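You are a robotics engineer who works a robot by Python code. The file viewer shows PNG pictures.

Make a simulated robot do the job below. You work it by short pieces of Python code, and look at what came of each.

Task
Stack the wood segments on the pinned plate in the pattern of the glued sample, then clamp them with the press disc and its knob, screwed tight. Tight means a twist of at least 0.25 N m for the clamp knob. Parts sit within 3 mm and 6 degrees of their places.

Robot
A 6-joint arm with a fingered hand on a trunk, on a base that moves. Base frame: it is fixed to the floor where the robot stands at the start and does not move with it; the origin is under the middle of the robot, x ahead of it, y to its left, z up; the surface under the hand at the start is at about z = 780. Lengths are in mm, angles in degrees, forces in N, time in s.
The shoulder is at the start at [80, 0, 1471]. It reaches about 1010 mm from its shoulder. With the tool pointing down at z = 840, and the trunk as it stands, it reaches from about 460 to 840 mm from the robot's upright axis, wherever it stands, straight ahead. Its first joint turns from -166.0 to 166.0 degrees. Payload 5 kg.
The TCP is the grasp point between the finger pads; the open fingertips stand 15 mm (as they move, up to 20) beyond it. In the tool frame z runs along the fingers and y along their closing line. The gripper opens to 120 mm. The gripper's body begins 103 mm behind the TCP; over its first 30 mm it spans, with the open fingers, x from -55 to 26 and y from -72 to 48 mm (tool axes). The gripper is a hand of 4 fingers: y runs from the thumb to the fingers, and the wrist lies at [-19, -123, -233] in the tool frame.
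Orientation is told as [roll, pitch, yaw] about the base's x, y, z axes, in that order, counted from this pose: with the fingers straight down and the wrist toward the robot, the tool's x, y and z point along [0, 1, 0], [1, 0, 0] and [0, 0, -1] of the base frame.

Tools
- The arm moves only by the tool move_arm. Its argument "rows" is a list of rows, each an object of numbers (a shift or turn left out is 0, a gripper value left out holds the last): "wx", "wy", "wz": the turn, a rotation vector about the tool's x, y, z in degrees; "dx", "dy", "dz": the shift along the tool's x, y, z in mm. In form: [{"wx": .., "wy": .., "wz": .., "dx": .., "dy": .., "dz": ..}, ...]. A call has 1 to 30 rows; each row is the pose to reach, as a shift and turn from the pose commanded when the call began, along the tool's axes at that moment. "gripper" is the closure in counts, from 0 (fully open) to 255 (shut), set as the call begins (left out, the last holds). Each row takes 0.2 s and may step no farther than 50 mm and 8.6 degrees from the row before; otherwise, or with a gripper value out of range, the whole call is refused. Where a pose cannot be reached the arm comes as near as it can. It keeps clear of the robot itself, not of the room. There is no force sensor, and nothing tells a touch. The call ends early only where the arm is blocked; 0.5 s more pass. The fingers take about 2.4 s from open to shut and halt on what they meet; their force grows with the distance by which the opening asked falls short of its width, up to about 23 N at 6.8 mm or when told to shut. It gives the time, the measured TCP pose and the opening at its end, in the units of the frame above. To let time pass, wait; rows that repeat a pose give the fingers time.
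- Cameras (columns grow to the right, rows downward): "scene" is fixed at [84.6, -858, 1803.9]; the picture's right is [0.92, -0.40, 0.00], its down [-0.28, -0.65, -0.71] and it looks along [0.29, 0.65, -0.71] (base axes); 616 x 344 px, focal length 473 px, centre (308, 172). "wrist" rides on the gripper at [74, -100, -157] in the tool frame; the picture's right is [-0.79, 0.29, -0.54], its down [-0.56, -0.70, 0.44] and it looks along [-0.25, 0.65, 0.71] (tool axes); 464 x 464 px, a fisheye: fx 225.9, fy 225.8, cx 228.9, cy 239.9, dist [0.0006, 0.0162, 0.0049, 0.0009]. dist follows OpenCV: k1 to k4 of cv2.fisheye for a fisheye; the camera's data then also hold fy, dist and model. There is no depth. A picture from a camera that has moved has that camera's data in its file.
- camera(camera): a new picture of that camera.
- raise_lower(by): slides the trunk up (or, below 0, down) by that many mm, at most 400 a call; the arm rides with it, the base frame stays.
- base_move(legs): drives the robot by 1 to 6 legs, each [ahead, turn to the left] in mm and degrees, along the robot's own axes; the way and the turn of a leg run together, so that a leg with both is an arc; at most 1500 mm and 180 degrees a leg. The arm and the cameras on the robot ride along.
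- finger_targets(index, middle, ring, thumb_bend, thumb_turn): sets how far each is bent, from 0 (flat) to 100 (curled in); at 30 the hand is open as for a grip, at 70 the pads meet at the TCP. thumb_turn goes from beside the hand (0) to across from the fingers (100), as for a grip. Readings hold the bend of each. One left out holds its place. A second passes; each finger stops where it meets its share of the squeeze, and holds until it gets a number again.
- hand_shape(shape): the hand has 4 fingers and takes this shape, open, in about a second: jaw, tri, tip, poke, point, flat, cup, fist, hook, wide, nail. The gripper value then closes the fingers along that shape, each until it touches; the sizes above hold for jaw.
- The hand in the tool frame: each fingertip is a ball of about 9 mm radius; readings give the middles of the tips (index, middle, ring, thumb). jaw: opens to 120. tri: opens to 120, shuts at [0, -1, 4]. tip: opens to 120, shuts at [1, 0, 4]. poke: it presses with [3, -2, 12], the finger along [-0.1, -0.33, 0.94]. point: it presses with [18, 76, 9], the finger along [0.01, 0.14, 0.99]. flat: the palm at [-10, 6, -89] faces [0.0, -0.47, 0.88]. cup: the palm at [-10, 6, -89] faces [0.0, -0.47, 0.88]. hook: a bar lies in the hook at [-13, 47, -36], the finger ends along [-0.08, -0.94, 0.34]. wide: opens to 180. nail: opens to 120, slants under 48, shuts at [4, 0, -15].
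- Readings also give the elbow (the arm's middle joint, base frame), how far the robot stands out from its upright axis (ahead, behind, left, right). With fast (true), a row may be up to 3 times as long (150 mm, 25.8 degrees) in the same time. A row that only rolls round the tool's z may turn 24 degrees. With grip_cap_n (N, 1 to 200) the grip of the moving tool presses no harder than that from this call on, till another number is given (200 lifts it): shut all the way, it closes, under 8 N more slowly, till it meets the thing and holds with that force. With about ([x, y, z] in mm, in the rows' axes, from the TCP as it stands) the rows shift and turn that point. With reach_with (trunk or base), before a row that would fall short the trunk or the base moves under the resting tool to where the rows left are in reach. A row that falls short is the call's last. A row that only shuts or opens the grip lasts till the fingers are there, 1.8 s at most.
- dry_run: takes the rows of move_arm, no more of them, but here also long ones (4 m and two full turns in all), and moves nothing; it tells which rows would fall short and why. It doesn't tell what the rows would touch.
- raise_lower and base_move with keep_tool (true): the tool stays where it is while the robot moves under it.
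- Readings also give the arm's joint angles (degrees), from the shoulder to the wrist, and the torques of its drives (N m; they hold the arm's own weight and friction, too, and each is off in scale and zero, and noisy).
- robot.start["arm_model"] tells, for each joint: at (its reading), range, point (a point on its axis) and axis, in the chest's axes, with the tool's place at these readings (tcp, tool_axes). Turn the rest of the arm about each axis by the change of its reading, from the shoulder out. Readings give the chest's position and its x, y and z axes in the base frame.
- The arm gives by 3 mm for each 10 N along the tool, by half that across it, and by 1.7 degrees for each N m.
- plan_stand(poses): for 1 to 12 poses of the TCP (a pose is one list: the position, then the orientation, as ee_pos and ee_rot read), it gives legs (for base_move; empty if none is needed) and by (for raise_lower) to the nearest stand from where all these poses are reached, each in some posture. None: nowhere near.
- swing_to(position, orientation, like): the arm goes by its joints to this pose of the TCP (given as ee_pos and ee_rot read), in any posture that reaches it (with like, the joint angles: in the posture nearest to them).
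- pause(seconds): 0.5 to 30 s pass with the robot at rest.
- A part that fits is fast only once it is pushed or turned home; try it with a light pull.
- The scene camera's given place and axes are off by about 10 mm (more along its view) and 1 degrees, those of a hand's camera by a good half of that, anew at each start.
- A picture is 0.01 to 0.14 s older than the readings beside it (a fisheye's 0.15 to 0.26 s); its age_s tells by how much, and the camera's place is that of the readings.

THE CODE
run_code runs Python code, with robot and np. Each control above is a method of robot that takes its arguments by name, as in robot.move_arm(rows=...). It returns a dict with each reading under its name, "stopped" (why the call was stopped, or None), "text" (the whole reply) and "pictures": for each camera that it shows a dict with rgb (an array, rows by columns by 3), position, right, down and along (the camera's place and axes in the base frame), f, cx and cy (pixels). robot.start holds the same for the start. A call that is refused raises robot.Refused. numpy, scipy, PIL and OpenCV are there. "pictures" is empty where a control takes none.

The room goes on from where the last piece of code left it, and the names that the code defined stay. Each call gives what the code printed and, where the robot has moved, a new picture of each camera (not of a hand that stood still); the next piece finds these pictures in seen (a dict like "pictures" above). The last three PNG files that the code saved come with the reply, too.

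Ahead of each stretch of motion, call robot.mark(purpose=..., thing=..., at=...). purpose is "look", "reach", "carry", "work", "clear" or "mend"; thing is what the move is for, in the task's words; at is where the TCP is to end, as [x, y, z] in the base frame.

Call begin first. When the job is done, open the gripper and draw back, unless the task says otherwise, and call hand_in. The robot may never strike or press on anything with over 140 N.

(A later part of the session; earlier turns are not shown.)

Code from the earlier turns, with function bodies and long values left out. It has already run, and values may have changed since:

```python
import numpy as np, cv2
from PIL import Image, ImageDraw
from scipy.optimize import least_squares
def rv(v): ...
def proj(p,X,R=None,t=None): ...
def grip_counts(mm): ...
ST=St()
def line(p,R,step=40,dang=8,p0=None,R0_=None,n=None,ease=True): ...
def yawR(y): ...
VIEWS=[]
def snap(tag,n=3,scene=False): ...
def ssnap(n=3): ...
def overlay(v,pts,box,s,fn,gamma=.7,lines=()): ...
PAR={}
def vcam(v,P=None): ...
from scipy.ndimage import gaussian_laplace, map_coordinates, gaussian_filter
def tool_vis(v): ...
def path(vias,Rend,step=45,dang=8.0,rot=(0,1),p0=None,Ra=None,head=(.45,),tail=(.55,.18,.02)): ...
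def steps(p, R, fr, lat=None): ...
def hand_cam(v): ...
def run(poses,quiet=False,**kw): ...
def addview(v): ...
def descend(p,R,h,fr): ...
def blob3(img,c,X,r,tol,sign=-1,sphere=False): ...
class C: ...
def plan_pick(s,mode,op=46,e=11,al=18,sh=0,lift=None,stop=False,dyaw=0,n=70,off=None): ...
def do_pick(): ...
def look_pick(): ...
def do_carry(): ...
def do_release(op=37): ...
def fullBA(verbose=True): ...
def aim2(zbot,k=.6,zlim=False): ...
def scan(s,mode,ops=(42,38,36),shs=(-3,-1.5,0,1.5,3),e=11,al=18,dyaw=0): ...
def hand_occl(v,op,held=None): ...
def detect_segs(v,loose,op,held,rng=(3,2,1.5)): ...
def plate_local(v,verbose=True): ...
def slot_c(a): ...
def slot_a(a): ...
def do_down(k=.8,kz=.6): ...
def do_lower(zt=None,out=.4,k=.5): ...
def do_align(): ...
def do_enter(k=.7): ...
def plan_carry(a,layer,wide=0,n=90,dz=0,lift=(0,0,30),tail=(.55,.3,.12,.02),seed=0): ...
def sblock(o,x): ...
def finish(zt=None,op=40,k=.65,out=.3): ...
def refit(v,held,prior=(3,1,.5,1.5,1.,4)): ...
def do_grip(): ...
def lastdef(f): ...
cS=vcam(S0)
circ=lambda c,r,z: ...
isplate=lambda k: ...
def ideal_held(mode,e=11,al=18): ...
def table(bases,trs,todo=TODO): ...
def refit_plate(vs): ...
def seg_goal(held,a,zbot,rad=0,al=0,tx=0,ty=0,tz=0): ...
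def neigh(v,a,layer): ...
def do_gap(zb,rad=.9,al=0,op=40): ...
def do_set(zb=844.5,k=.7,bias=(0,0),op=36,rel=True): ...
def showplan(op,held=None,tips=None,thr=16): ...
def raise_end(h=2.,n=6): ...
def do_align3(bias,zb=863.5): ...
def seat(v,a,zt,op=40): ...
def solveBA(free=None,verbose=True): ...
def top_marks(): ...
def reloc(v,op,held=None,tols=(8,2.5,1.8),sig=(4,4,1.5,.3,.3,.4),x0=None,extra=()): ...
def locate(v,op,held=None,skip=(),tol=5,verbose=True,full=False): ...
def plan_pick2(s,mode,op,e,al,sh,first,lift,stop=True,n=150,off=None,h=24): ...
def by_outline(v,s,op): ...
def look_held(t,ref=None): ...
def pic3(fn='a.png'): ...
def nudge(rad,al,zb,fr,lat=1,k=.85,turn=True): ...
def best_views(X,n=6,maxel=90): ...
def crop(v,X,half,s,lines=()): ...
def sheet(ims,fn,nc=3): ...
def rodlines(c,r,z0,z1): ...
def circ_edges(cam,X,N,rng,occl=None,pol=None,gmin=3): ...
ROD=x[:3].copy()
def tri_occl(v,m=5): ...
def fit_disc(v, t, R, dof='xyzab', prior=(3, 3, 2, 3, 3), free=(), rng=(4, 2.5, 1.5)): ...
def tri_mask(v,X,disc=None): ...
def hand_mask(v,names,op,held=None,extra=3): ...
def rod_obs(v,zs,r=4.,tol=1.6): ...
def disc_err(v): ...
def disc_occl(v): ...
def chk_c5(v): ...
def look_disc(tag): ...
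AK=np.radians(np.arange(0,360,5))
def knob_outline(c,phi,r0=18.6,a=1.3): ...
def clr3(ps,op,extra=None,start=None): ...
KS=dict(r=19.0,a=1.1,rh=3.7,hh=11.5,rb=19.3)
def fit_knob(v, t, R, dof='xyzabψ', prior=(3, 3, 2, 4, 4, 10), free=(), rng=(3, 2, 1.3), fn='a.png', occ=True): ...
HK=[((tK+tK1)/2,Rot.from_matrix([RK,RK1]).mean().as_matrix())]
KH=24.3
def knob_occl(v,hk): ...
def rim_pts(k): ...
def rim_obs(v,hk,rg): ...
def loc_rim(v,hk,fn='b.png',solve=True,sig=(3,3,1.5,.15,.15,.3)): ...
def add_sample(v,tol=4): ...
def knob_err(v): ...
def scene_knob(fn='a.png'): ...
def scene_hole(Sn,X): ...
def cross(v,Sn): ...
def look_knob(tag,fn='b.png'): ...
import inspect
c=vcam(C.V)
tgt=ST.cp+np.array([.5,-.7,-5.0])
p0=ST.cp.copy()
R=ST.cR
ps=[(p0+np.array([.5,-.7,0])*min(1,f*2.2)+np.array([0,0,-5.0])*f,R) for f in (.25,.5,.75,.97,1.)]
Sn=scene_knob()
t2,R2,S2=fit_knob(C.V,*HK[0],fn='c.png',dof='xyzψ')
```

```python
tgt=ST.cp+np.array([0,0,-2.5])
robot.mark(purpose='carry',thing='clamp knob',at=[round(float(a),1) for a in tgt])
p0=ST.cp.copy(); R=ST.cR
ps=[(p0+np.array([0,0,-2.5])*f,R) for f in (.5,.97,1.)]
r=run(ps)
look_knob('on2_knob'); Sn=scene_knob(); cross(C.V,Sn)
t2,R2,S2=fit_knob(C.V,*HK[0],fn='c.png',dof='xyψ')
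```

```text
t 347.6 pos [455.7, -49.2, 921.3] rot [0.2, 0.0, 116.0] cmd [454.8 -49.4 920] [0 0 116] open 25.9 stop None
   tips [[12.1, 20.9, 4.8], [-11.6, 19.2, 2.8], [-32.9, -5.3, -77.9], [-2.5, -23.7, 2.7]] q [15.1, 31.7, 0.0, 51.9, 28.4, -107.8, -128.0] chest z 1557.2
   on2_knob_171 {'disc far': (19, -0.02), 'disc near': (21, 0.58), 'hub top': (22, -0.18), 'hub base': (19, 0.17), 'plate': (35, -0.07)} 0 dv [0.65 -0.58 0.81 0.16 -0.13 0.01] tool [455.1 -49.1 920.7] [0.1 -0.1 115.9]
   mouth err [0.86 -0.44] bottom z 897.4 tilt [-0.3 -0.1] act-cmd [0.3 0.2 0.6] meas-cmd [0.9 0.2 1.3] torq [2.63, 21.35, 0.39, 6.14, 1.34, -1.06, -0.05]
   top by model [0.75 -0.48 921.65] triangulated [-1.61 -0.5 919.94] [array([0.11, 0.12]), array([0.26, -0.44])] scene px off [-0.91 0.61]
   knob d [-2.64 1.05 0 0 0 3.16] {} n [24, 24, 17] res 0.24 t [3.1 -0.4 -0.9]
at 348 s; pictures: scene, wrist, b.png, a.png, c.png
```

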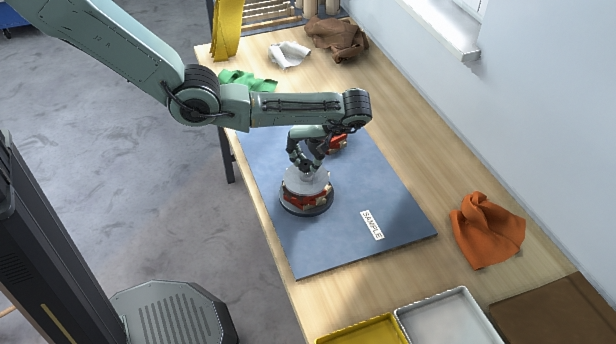

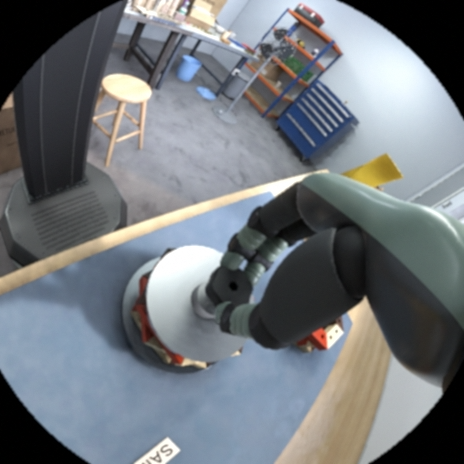

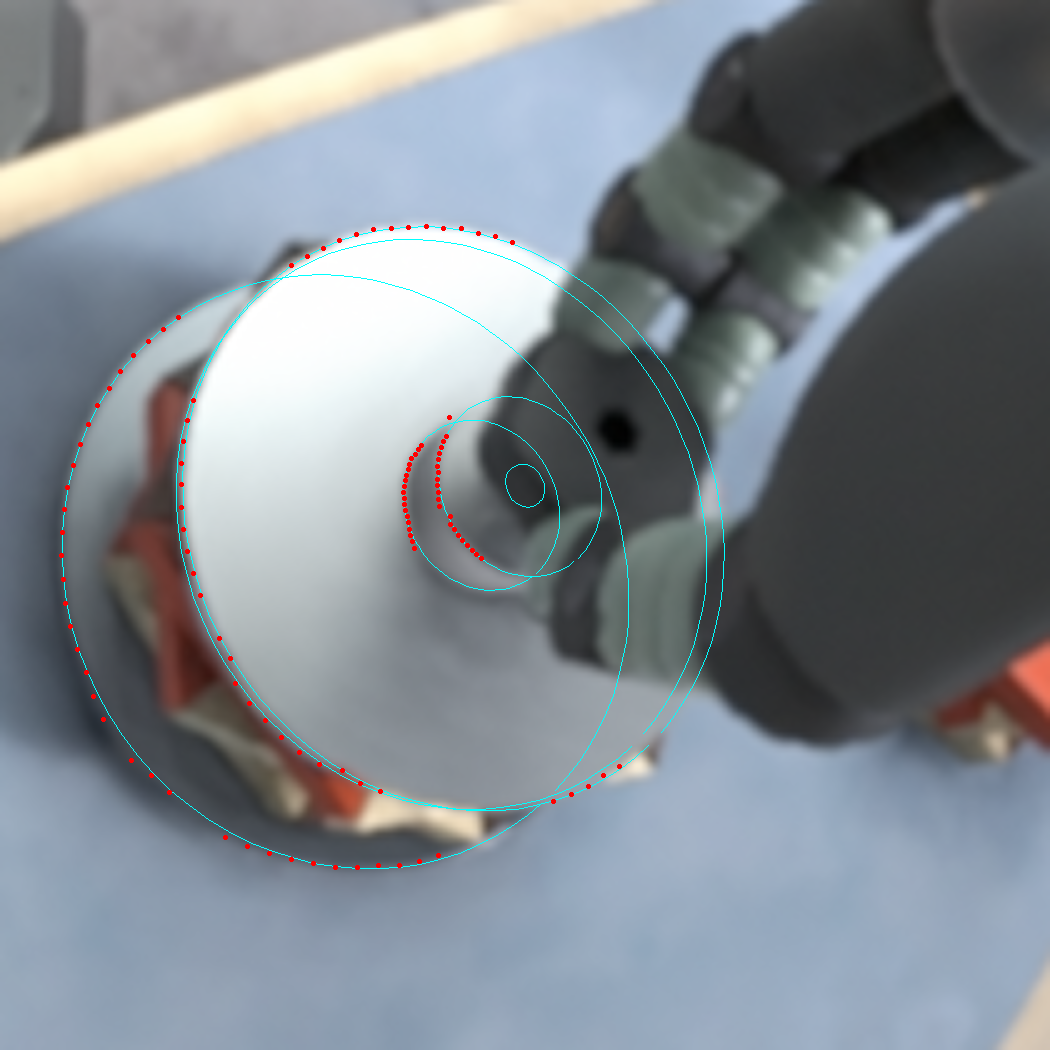

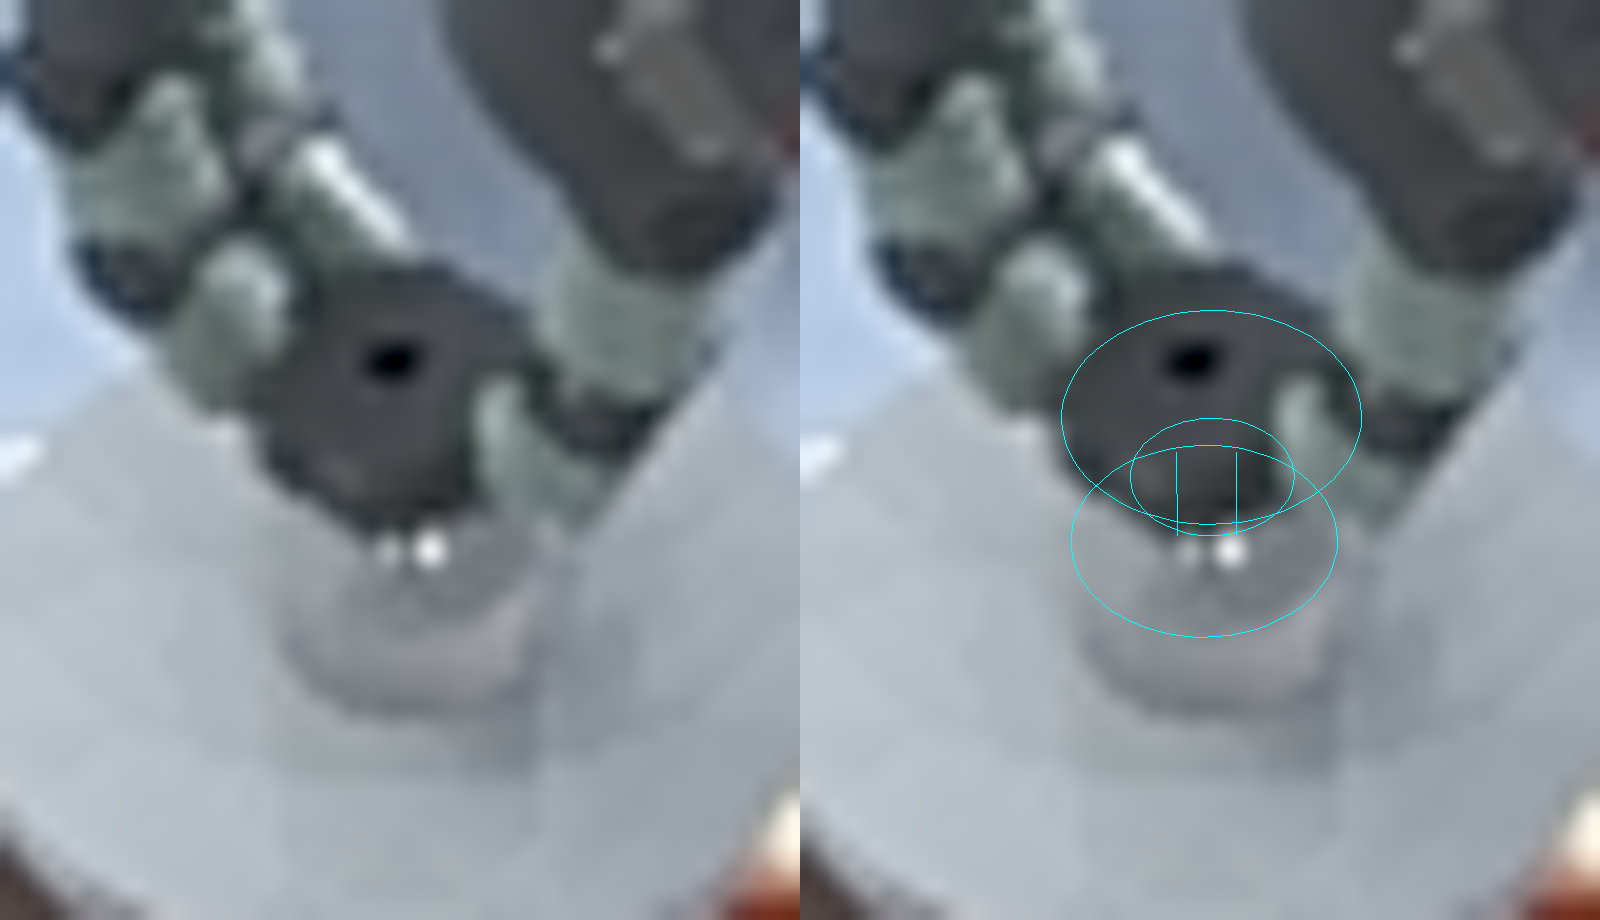

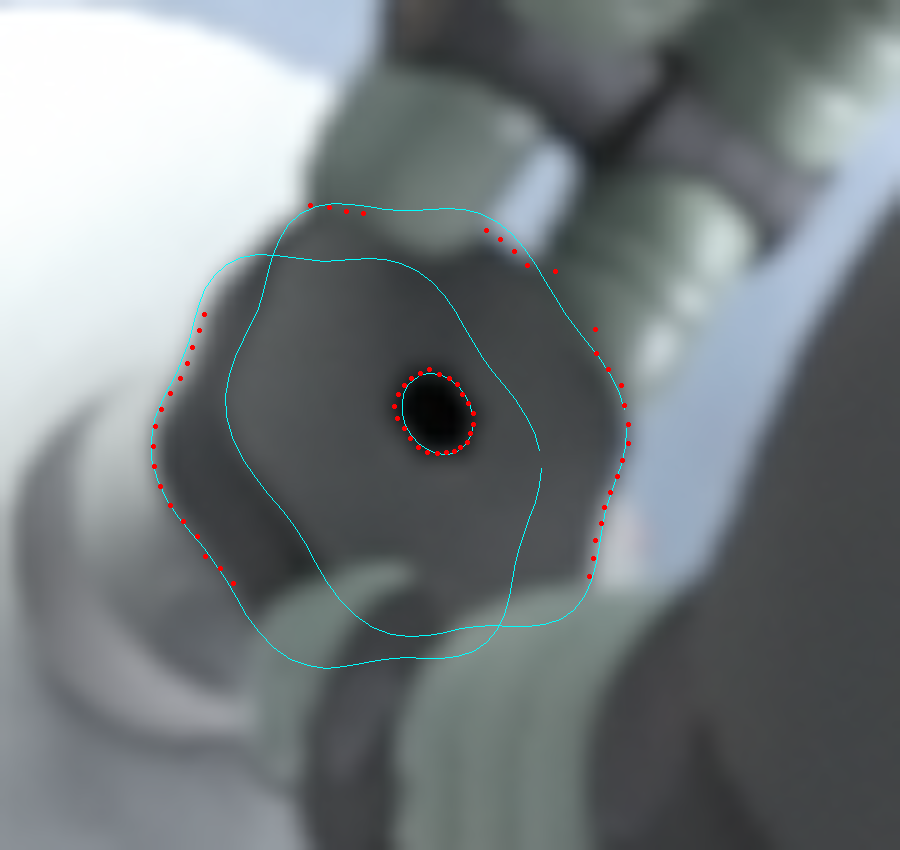

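```python
v=C.V; pv,Rv=tool_vis(v); c=vcam(v)
uw=blob3(v['rgb'],c,pv+Rv@t2,3.6,3)[0]; us=scene_hole(Sn,pv+Rv@t2)
print(uw,us)
for z in range(908,926,2):
    X=np.r_[ROD[:2],z]; print(z,(uw-proj(c,X)).round(2),(us-proj(cS,X)).round(2))
R0k=HK[0][1]
for z in (913,916,919):
    X=np.r_[ROD[:2],z]; t=Rv.T@(X-pv)
    print(z,t.round(1)); out=fit_knob(v,t,R0k,fn='c%d.png'%z,prior=(3,3,3,8,8,15)); 
    print('    top',(pv+Rv@out[0]-np.r_[ROD[:2],0]).round(1),'tilt',np.degrees((Rv@out[1])[:2,2]).round(1))
```

```text
[233.07 286.08] [305.13 163.56]
908 [5.88 -4.52] [-0.62 -2.99]
910 [4.66 -3.92] [-0.61 -2.46]
912 [3.42 -3.3] [-0.61 -1.93]
914 [2.16 -2.68] [-0.6 -1.4]
916 [0.87 -2.04] [-0.6 -0.87]
918 [-0.43 -1.39] [-0.59 -0.34]
920 [-1.75 -0.73] [-0.58 0.2]
922 [-3.09 -0.06] [-0.58 0.73]
924 [-4.45 0.62] [-0.57 1.27]
913 [0.7 0.7 7.7]
   knob d [-0.93 1.15 5.8 -3.31 -2.45 1.07] {} n [25, 24, 15] res 0.17 t [2.1 1.3 1.9]
    top [-1.5 -0.1 918.8] tilt [-4.4 -0.2]
916 [0.7 0.7 4.7]
   knob d [-0.94 1.17 2.79 -3.29 -2.56 0.95] {} n [26, 24, 15] res 0.18 t [2.1 1.3 1.9]
    top [-1.5 -0.1 918.8] tilt [-4.4 -0.3]
919 [0.7 0.7 1.7]
   knob d [-1.1 1.08 0.04 -3.36 -2.26 0.92] {} n [26, 24, 15] res 0.18 t [2.2 1.2 1.7]
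    top [-1.5 -0.3 919] tilt [-4.3 -0]
at 348 s; pictures: c913.png, c916.png, c919.png
```

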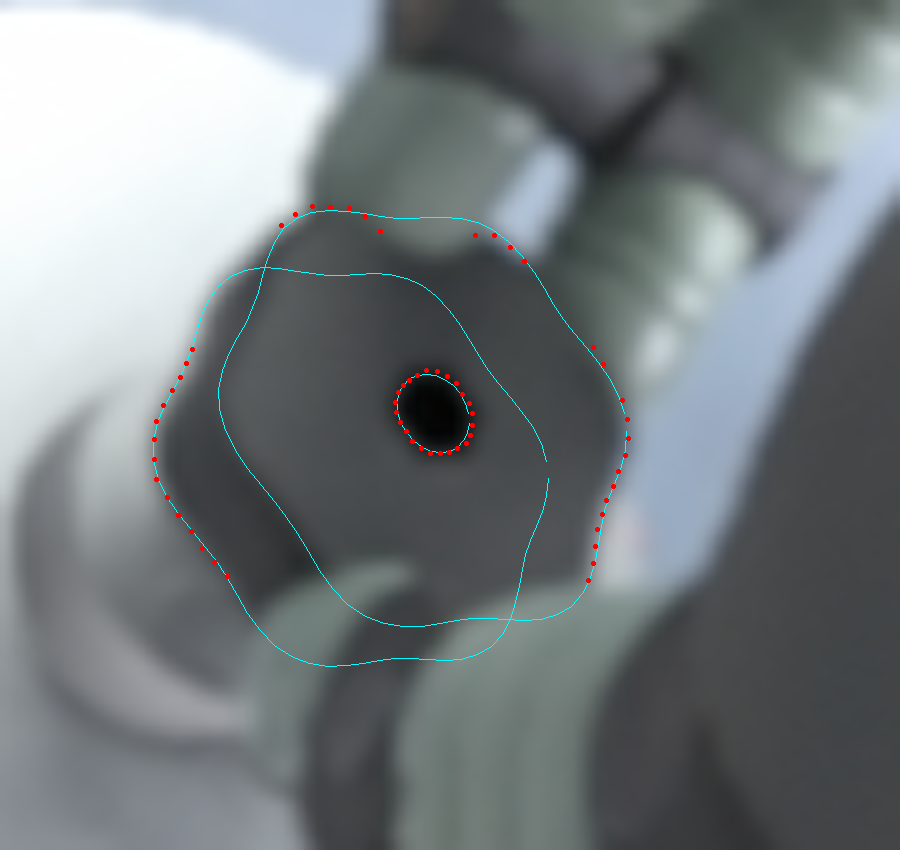

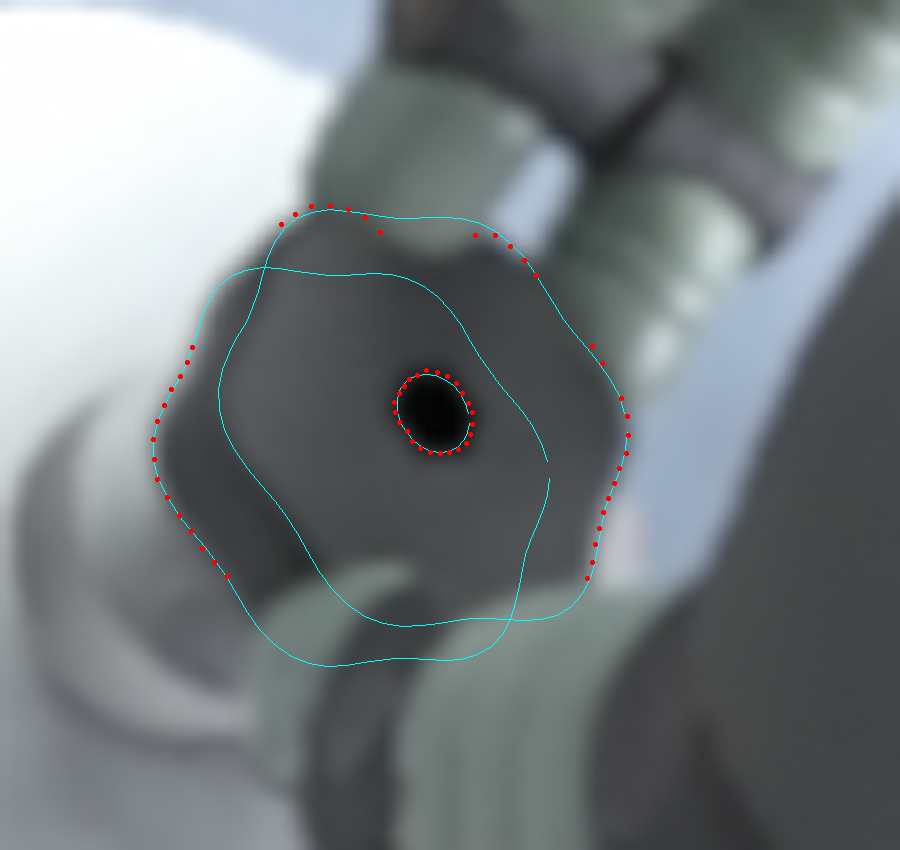

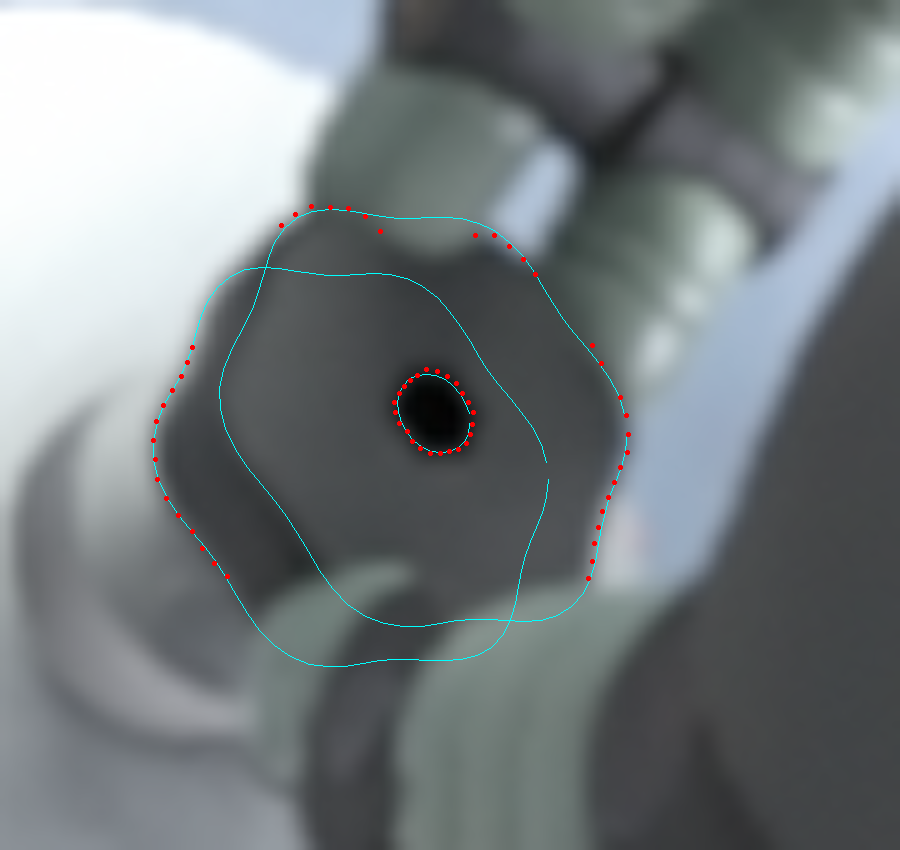

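```python
r=robot.camera(camera='wrist'); print(r['text'])
print(v['tips'])
cam=hand_cam(v); L=[]
for tp in np.array(v['tips'])[[0,1,3]]:
    d=tp-cam['position']; d/=np.linalg.norm(d); a=np.cross(d,[0,0,1.]); a/=np.linalg.norm(a); b=np.cross(d,a)
    L.append(proj(cam,tp+9*(np.cos(AK)[:,None]*a+np.sin(AK)[:,None]*b)))
v0=[w for w in VIEWS if w['tag'].startswith('on_knob')][0]; L0=[]
for tp in np.array(v0['tips'])[[0,1,3]]:
    d=tp-cam['position']; d/=np.linalg.norm(d); a=np.cross(d,[0,0,1.]); a/=np.linalg.norm(a); b=np.cross(d,a)
    L0.append(proj(cam,tp+9*(np.cos(AK)[:,None]*a+np.sin(AK)[:,None]*b)))
sheet([overlay(v0,[],(195,245,275,335),10,None,.6,lines=L0),overlay(v,[],(195,245,275,335),10,None,.6,lines=L)],'a.png',2)
print([w['tag'] for w in VIEWS if 'knob' in w['tag']])
```

```text
taken
[[12.1 20.9 4.8]
 [-11.6 19.2 2.8]
 [-32.9 -5.3 -77.9]
 [-2.5 -23.7 2.7]]
['at_knob_164', 'grip_knob_165', 'up_knob_166', 'pp_knob_167', 'pp2_knob_168', 'on_knob_170', 'on2_knob_171']
at 348 s; pictures: a.png
```

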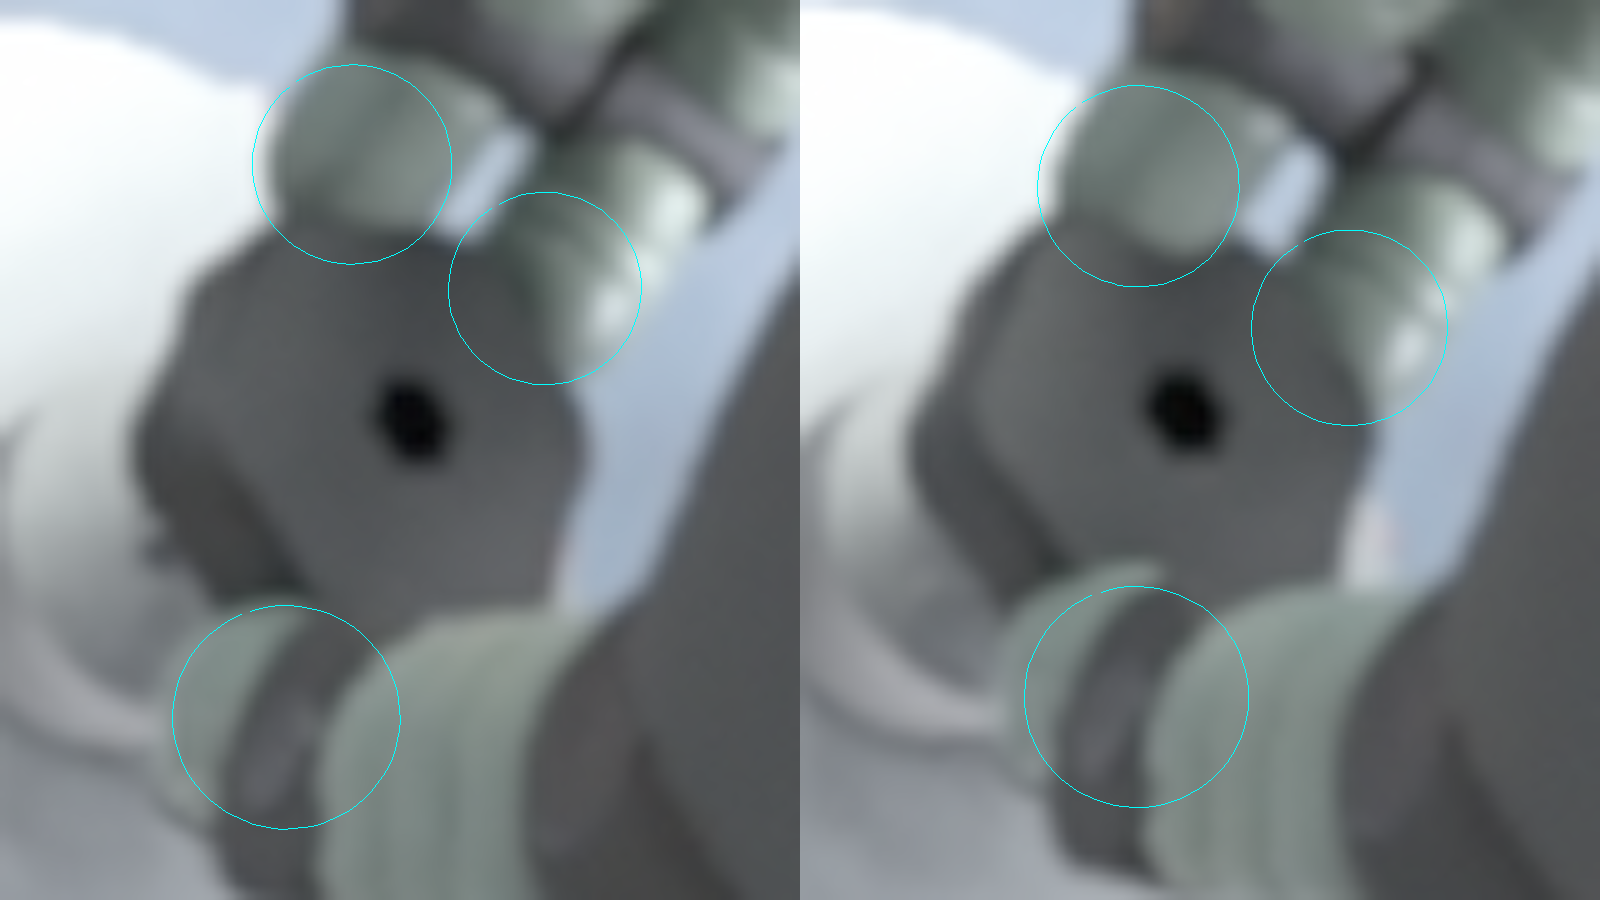

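```python
tgt=np.array([ROD[0]+.1,ROD[1]-.3,915.5])
robot.mark(purpose='reach',thing='clamp knob',at=[round(float(a),1) for a in tgt])
p0=ST.cp.copy(); R=ST.cR
ps=[(p0+(tgt-p0)*f,R) for f in (0,0,.15,.6,.97,1.)]
r=run(ps,gripper=grip_counts(50))
def knob_now(tag,z0,fn='c.png',fit=True,psi=None):
    C.V=snap('%s_%d'%(tag,len(VIEWS)),n=4); addview(C.V); PAR['v_'+C.V['tag']][:]=.7*C.dv; add_sample(C.V); loc_rim(C.V,HK[0],'b.png'); C.dv=PAR['v_'+C.V['tag']].copy()
    v=C.V; pv,Rv=tool_vis(v); c=vcam(v); X=np.r_[ROD[:2],z0]
    uw=blob3(v['rgb'],c,X,3.6,6)[0]; C.Sn=ssnap(6); us=scene_hole(C.Sn,X)
    zw=least_squares(lambda z:uw-proj(c,np.r_[ROD[:2],z]),[z0]); zs=least_squares(lambda z:us-proj(cS,np.r_[ROD[:2],z]),[z0])
    print('   top z: wrist %.2f res'%zw.x[0],zw.fun.round(2),' scene %.2f res'%zs.x[0],zs.fun.round(2),' tool-rod',(pv-np.r_[ROD[:2],0]).round(2),'act-cmd',(pv-v['cp']).round(1),'torq',ST.r['joint torques'])
    if fit:
        t=Rv.T@(np.r_[ROD[:2],zw.x[0]]-pv); Rk=HK[0][1] if psi is None else HK[0][1]@rv([0,0,psi]); out=fit_knob(v,t,Rk,fn=fn,prior=(3,3,3,8,8,15)); C.fit=out
        print('   top',(pv+Rv@out[0]-np.r_[ROD[:2],0]).round(1),'tilt',np.degrees((Rv@out[1])[:2,2]).round(1))
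    return zw.x[0],zs.x[0]
knob_now('open_knob',917)
Sn=C.Sn; overlay(Sn,[],(276,140,336,200),15,'a.png',.7)
```

```text
t 350.0 pos [454.5, -49.1, 915.5] rot [0.2, -0.1, 116.0] cmd [454.2 -49.1 915.5] [0 0 116] open 51.3 stop None
   tips [[10.6, 33.5, 5.4], [-10.8, 33.9, 4.0], [-33.4, -8.4, -65.4], [0.1, -34.5, 3.2]] q [15.2, 31.7, 0.0, 50.9, 28.3, -107.0, -128.5] chest z 1557.2
   open_knob_172 {'disc far': (16, -0.11), 'disc near': (22, 0.68), 'hub top': (16, -0.14), 'hub base': (18, 0.02), 'plate': (34, -0.09)} 0 dv [0.72 0.03 1.18 0.21 -0.12 0.01] tool [454 -48.8 916.4] [0 -0.2 116]
   top z: wrist 914.05 res [0.22 0.44]  scene 914.93 res [0.1 -0]  tool-rod [-0.13 -0.02 916.43] act-cmd [-0.2 0.3 0.9] torq [2.62, 21.46, 0.3, 6.49, 1.35, -0.9, -0.05]
   knob d [0.96 -0.14 -1.21 -0.89 4.44 6.84] {} n [35, 24, 15] res 0.15 t [-1 0.3 3.6]
   top [0.7 0.7 912.8] tilt [1.4 4]
at 350 s; pictures: scene, wrist, b.png, c.png, a.png
```

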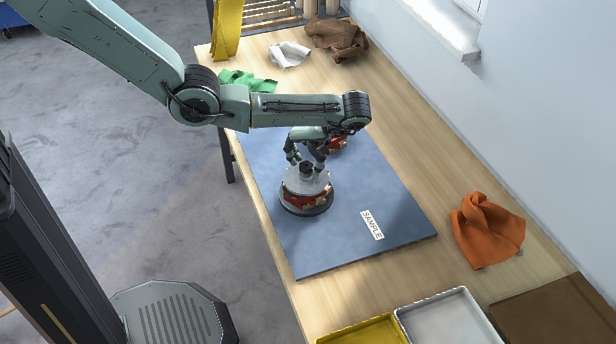

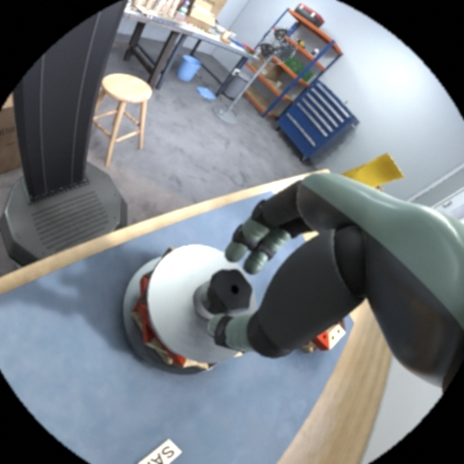

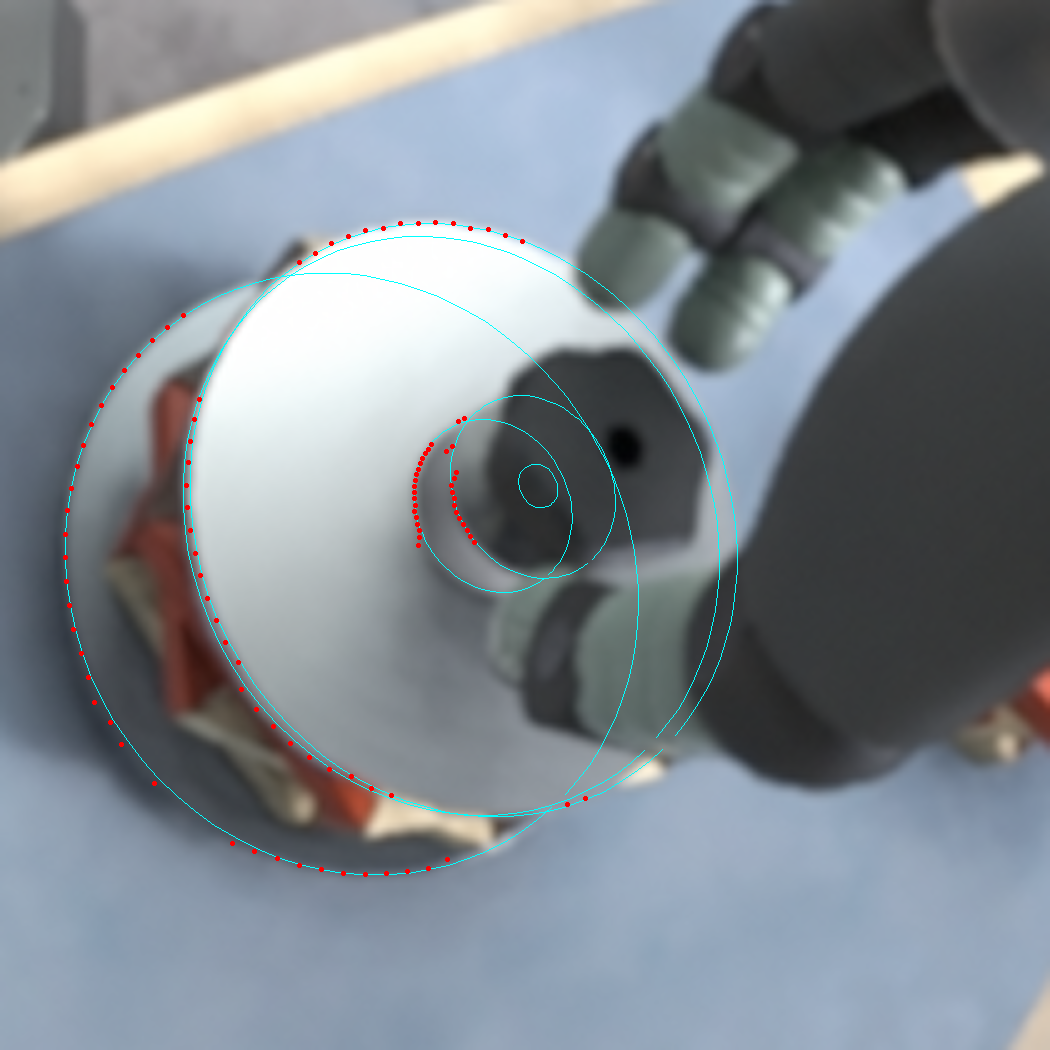

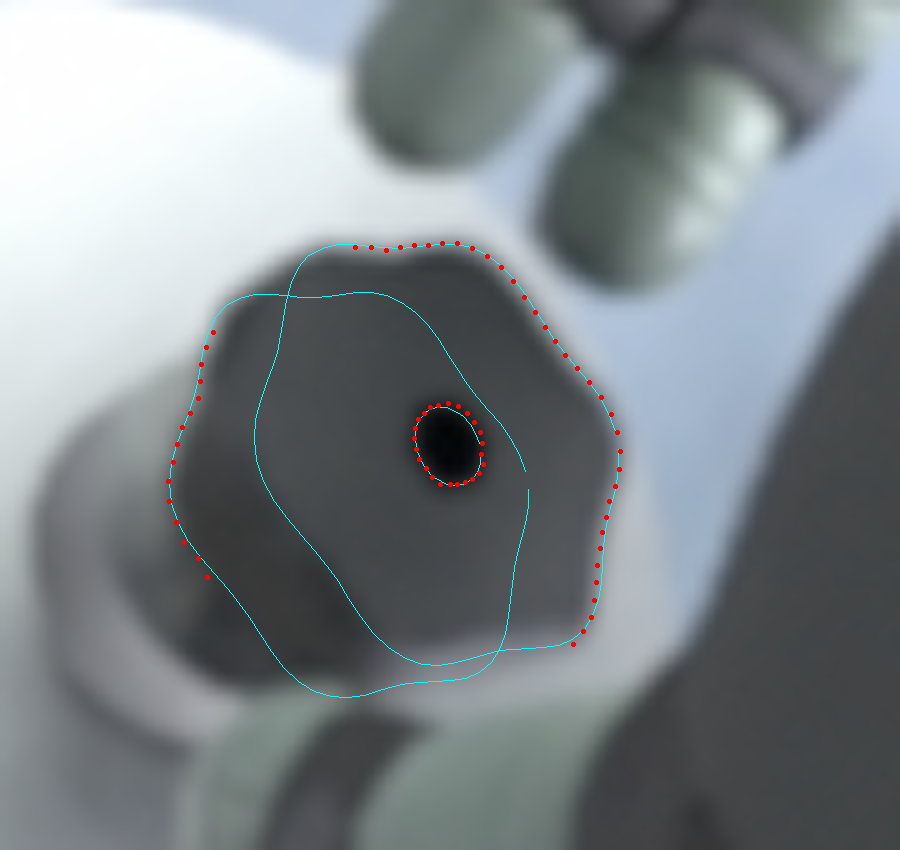

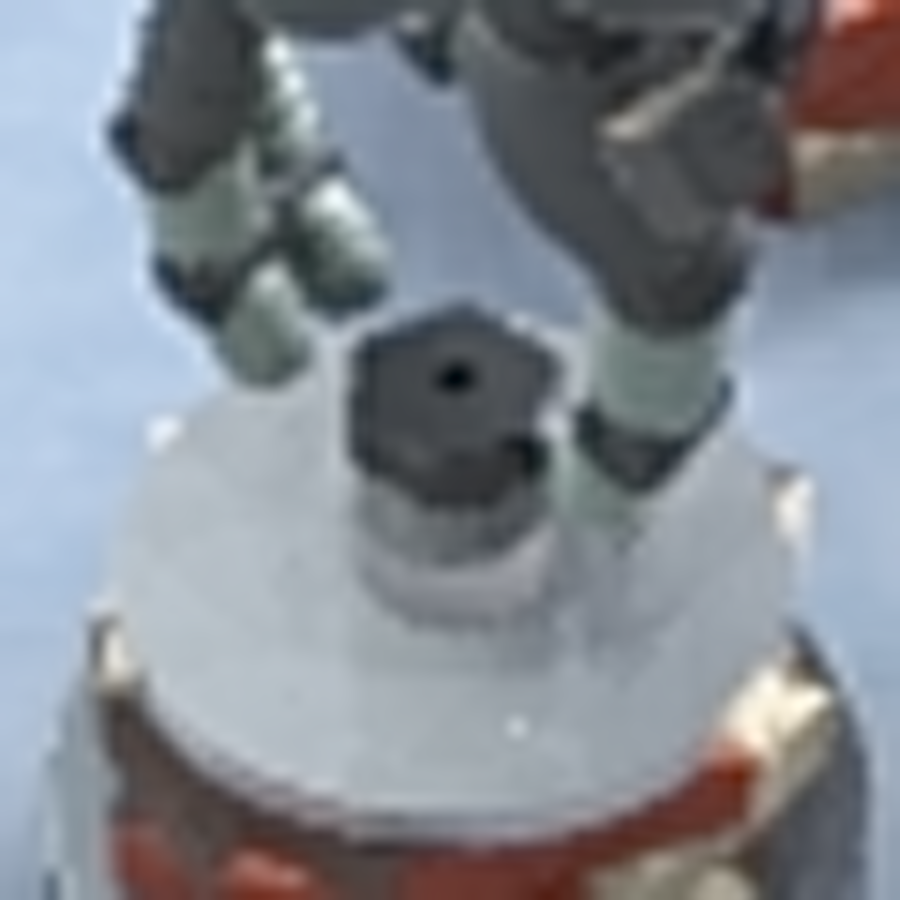

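```python
v=C.V
def enh(img,box,s,lo,hi):
    a=img[box[1]:box[3],box[0]:box[2]].astype(np.float32); a=cv2.resize(a,None,fx=s,fy=s,interpolation=cv2.INTER_CUBIC); return Image.fromarray(np.clip((a-lo)/(hi-lo)*255,0,255).astype(np.uint8))
va=[w for w in VIEWS if w['tag'].startswith('at_knob')][0]
sheet([enh(v['rgb'],(198,258,262,322),12,10,110),enh(va['rgb'],(198,255,262,319),12,10,110)],'a.png',2)
enh(C.Sn['rgb'],(294,156,318,182),32,20,160).save('c.png')
```

```text
at 350 s; pictures: a.png, c.png
```

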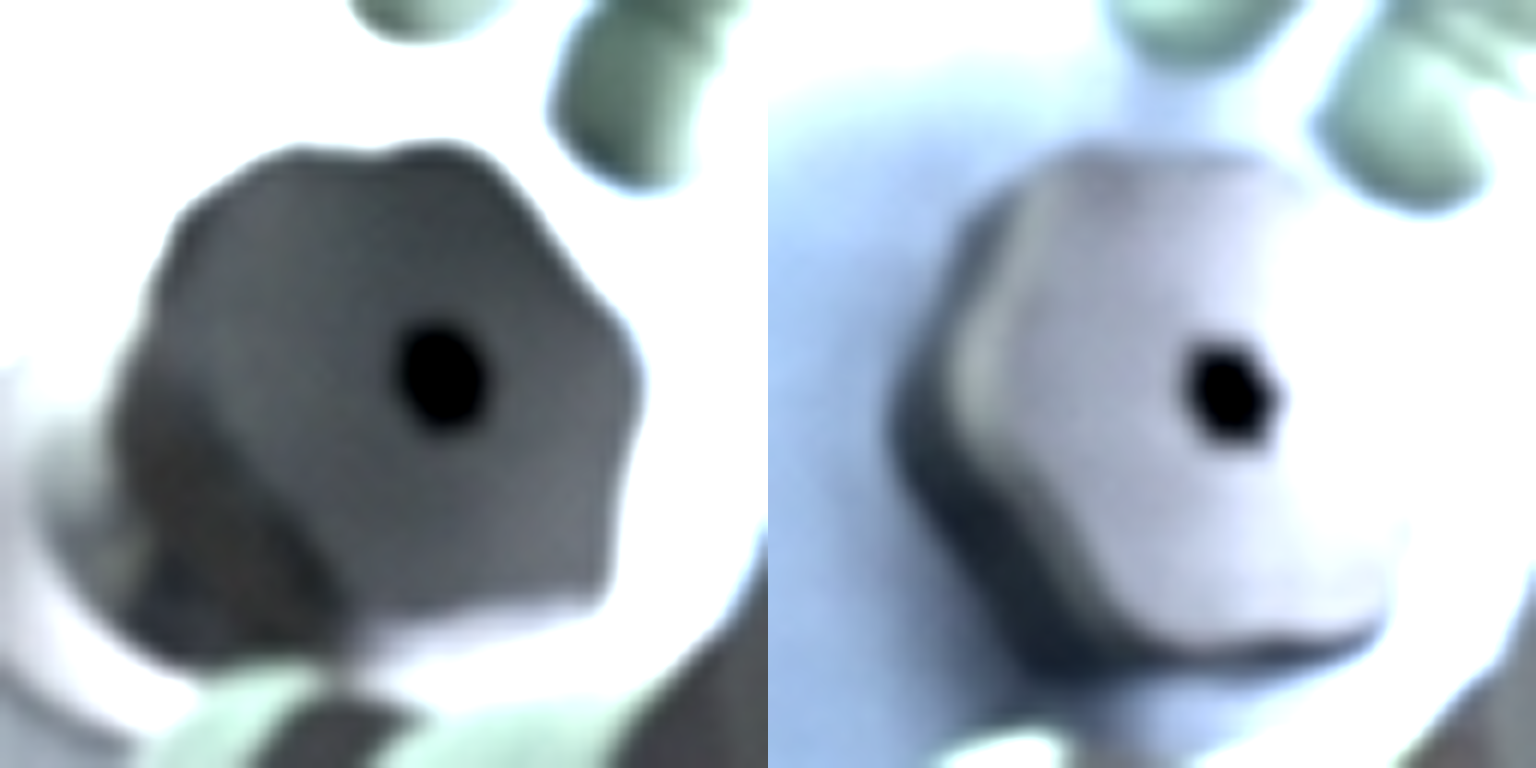

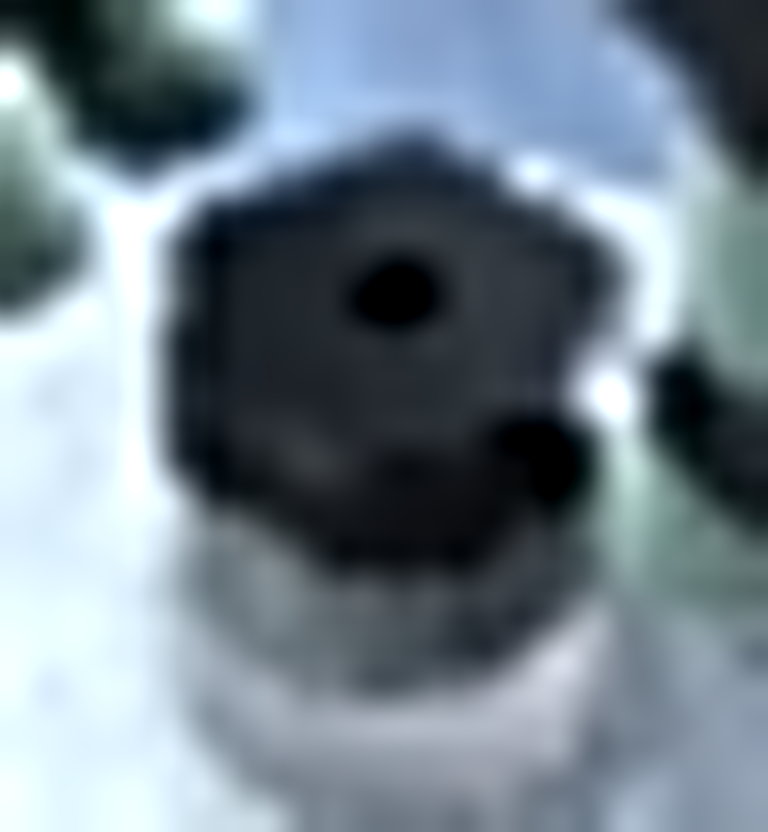

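```python
SREF=ssnap(10)
def chroma(img):
    a=cv2.GaussianBlur(img.astype(np.float32),(0,0),.7); return np.stack([(a[...,0]-a[...,1])/(a.sum(2)+30),(a[...,0]-a[...,2])/(a.sum(2)+30)*.5],-1)
a0=np.degrees(np.arctan2(*(cS['position'][:2]-ROD[:2])[::-1]))
AA,ZZ=np.meshgrid(np.radians(a0+np.arange(-70,70.1,1.5)),np.arange(820,858,1.5))
def cyl(dth,dx,dy,r=62): return np.c_[(ROD[0]+dx+r*np.cos(AA+np.radians(dth))).ravel(),(ROD[1]+dy+r*np.sin(AA+np.radians(dth))).ravel(),ZZ.ravel()]
def samp(F,X):
    uv=proj(cS,X); return np.concatenate([map_coordinates(F[...,k],[uv[:,1],uv[:,0]],order=1) for k in range(2)])
F0=samp(chroma(SREF['rgb']),cyl(0,0,0))
def plate_turn(Sn,quiet=False):
    F=chroma(Sn['rgb']); th=np.arange(-40,40.1,1.); e=[np.abs(samp(F,cyl(t,0,0))-F0).mean() for t in th]; t0=th[int(np.argmin(e))]
    so=least_squares(lambda x:np.r_[(samp(F,cyl(*x))-F0)/.02,x[1:]/1.5],[t0+.01,.01,.01],loss='soft_l1',diff_step=None,x_scale=1)
    if not quiet: print('   plate turn %.2f shift'%so.x[0],so.x[1:].round(2),'res %.4f (at 0: %.4f)'%(np.abs(samp(F,cyl(*so.x))-F0).mean(),e[40]))
    return so.x
plate_turn(ssnap(6)); plate_turn(Sn)
overlay(SREF,[],(270,140,345,220),10,'a.png',.8,lines=[proj(cS,cyl(0,0,0).reshape(ZZ.shape+(3,))[i]) for i in (0,-1)])
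for z in (910.5,905):
    dz=ST.cp[2]-z
    rows=[{'wz':-6,'dz':dz}]+[{'wz':a,'dz':dz} for a in list(range(6,223,12))+[228,232,236,240,244]]
    d=robot.dry_run(rows=rows); print(z,d['text'][:600])
```

```text
plate turn 0.01 shift [0.01 0.01] res 0.0008 (at 0: 0.0007)
   plate turn 0.01 shift [0.01 0.01] res 0.0008 (at 0: 0.0008)
910.5 every row is in reach
fingertips at the last pose, as now bent (base frame): [[442.0, -82.0, 906.0], [425.0, -68.0, 907.0], [434.0, -21.0, 977.0], [476.0, -20.0, 909.0]]
905 every row is in reach
fingertips at the last pose, as now bent (base frame): [[442.0, -82.0, 901.0], [425.0, -68.0, 902.0], [434.0, -21.0, 972.0], [476.0, -20.0, 903.0]]
at 350 s; pictures: scene, wrist, a.png
```

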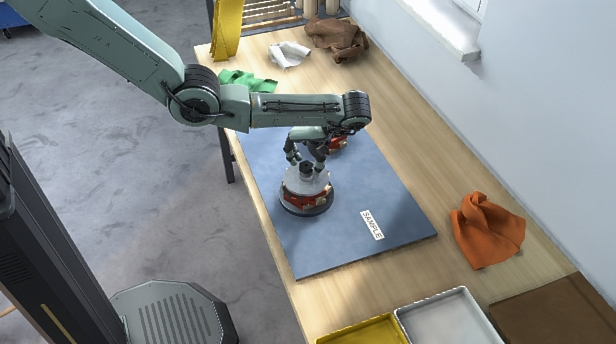

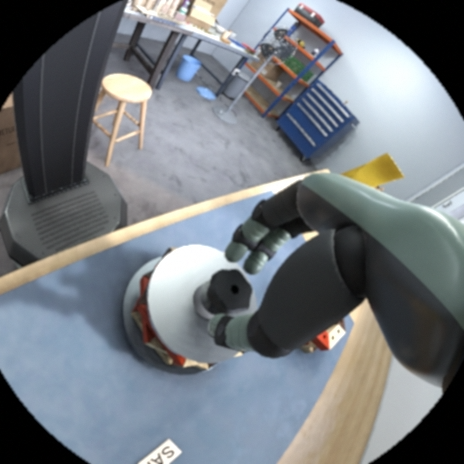

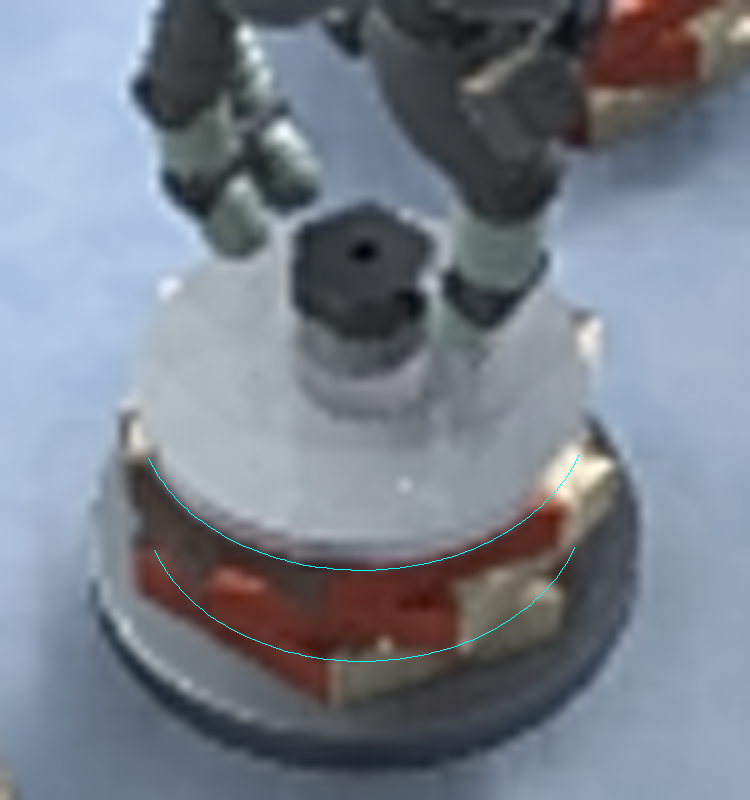

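```python
AA,ZZ=np.meshgrid(np.radians(a0+np.arange(-72,72.1,1.5)),np.arange(803,850,1.5)); F0=samp(chroma(SREF['rgb']),cyl(0,0,0))
tgt=np.array([ROD[0]+.1,ROD[1]-.2,910.5])
robot.mark(purpose='reach',thing='clamp knob',at=[round(float(a),1) for a in tgt])
p0=ST.cp.copy()
ps=[(p0+(tgt-p0)*f,yawR(116+6*f)) for f in (.45,.9,.99,1.)]
r=run(ps)
r=run([(tgt,yawR(122))],gripper=255,grip_cap_n=5)
print(r['text'])
```

```text
t 350.9 pos [453.8, -49.6, 912.0] rot [-0.1, -0.2, 122.0] cmd [454.2 -49 910.5] [0 0 122] open 51.3 stop None
   tips [[10.6, 33.5, 5.4], [-10.8, 33.9, 4.0], [-33.4, -8.4, -65.4], [0.1, -34.5, 3.2]] q [14.3, 34.0, 0.0, 46.3, 26.0, -107.1, -134.5] chest z 1557.2
t 352.2 pos [454.9, -49.6, 911.1] rot [-0.1, -0.2, 122.0] cmd [454.2 -49 910.5] [0 0 122] open 37.7 stop None
   tips [[11.3, 26.2, 3.5], [-10.7, 26.0, 3.9], [-32.6, -8.3, -67.4], [0.4, -28.2, 3.5]] q [14.3, 34.0, 0.0, 46.1, 26.0, -107.0, -134.6] chest z 1557.2
time_s: 352.2
ee_pos: [454.9, -49.6, 911.1]
ee_rot: [-0.1, -0.2, 122.0]
opening: 37.7
shape: tri
bend: [59.0, 59.0, 96.0, 57.0, 100.0]
fingertips: [[11.3, 26.2, 3.5], [-10.7, 26.0, 3.9], [-32.6, -8.3, -67.4], [0.4, -28.2, 3.5]]
joint angles: [14.3, 34.0, 0.0, 46.1, 26.0, -107.0, -134.6]
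joint torques: [2.64, 21.58, 0.61, 5.95, 1.28, -0.95, -0.14]
elbow: [217.3, -65.4, 1243.5]
joints allow a turn about the tool's z of: [290.0, -40.0]
trunk travel left (down, up): [-836.0, 4.0]
robot x, y, heading: [-111.7, -1.2, 0.2]
stands out: [708.0, 296.0, 338.0, 338.0]
chest position: [-112.7, -1.2, 1557.2]
chest axes: [[1.0, 0.0023, 0.0], [-0.0023, 1.0, 0.0001], [0.0, -0.0001, 1.0]]
at 352 s; pictures: scene, wrist
```

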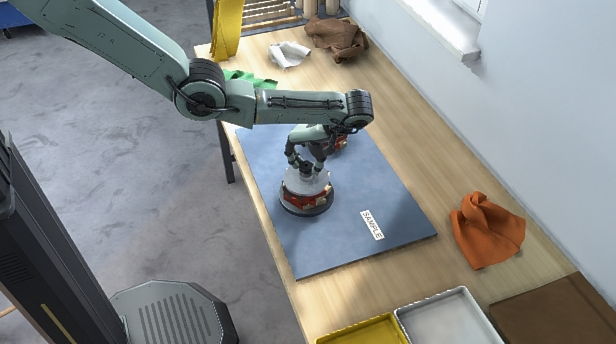

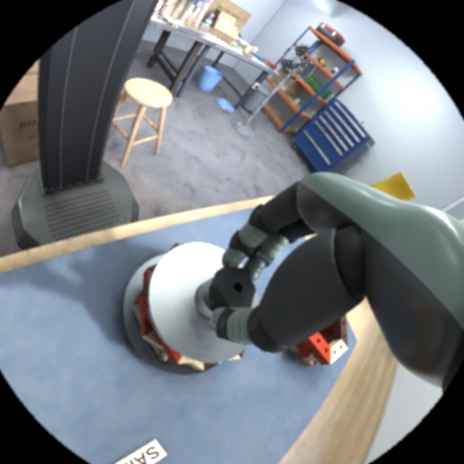

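```python
knob_now('g1_knob',914.5); plate_turn(C.Sn); print(C.V['tips'])
```

```text
g1_knob_173 {'disc far': (18, -0.02), 'disc near': (20, 0.75), 'hub top': (14, 0.02), 'hub base': (19, -0.04), 'plate': (34, -0.06)} 0 dv [1.13 -0.85 1.31 0.16 -0.14 0.01] tool [454.5 -48.9 911.7] [-0.2 -0.3 122.1]
   top z: wrist 914.30 res [0.27 0.55]  scene 914.84 res [-0.05 0]  tool-rod [0.32 -0.09 911.67] act-cmd [0.2 0.1 1.2] torq [2.64, 21.58, 0.61, 5.95, 1.28, -0.95, -0.14]
   knob d [0.89 -0.16 -1.27 -0.03 4.36 -0.07] {} n [29, 24, 11] res 0.18 t [-0.7 0.5 -1.4]
   top [0.6 0.7 913] tilt [1.7 3.3]
   plate turn 0.02 shift [0.01 0.01] res 0.0016 (at 0: 0.0016)
[[11.3 26.2 3.5]
 [-10.7 26 3.9]
 [-32.6 -8.3 -67.4]
 [0.4 -28.2 3.5]]
at 352 s; pictures: b.png, c.png
```

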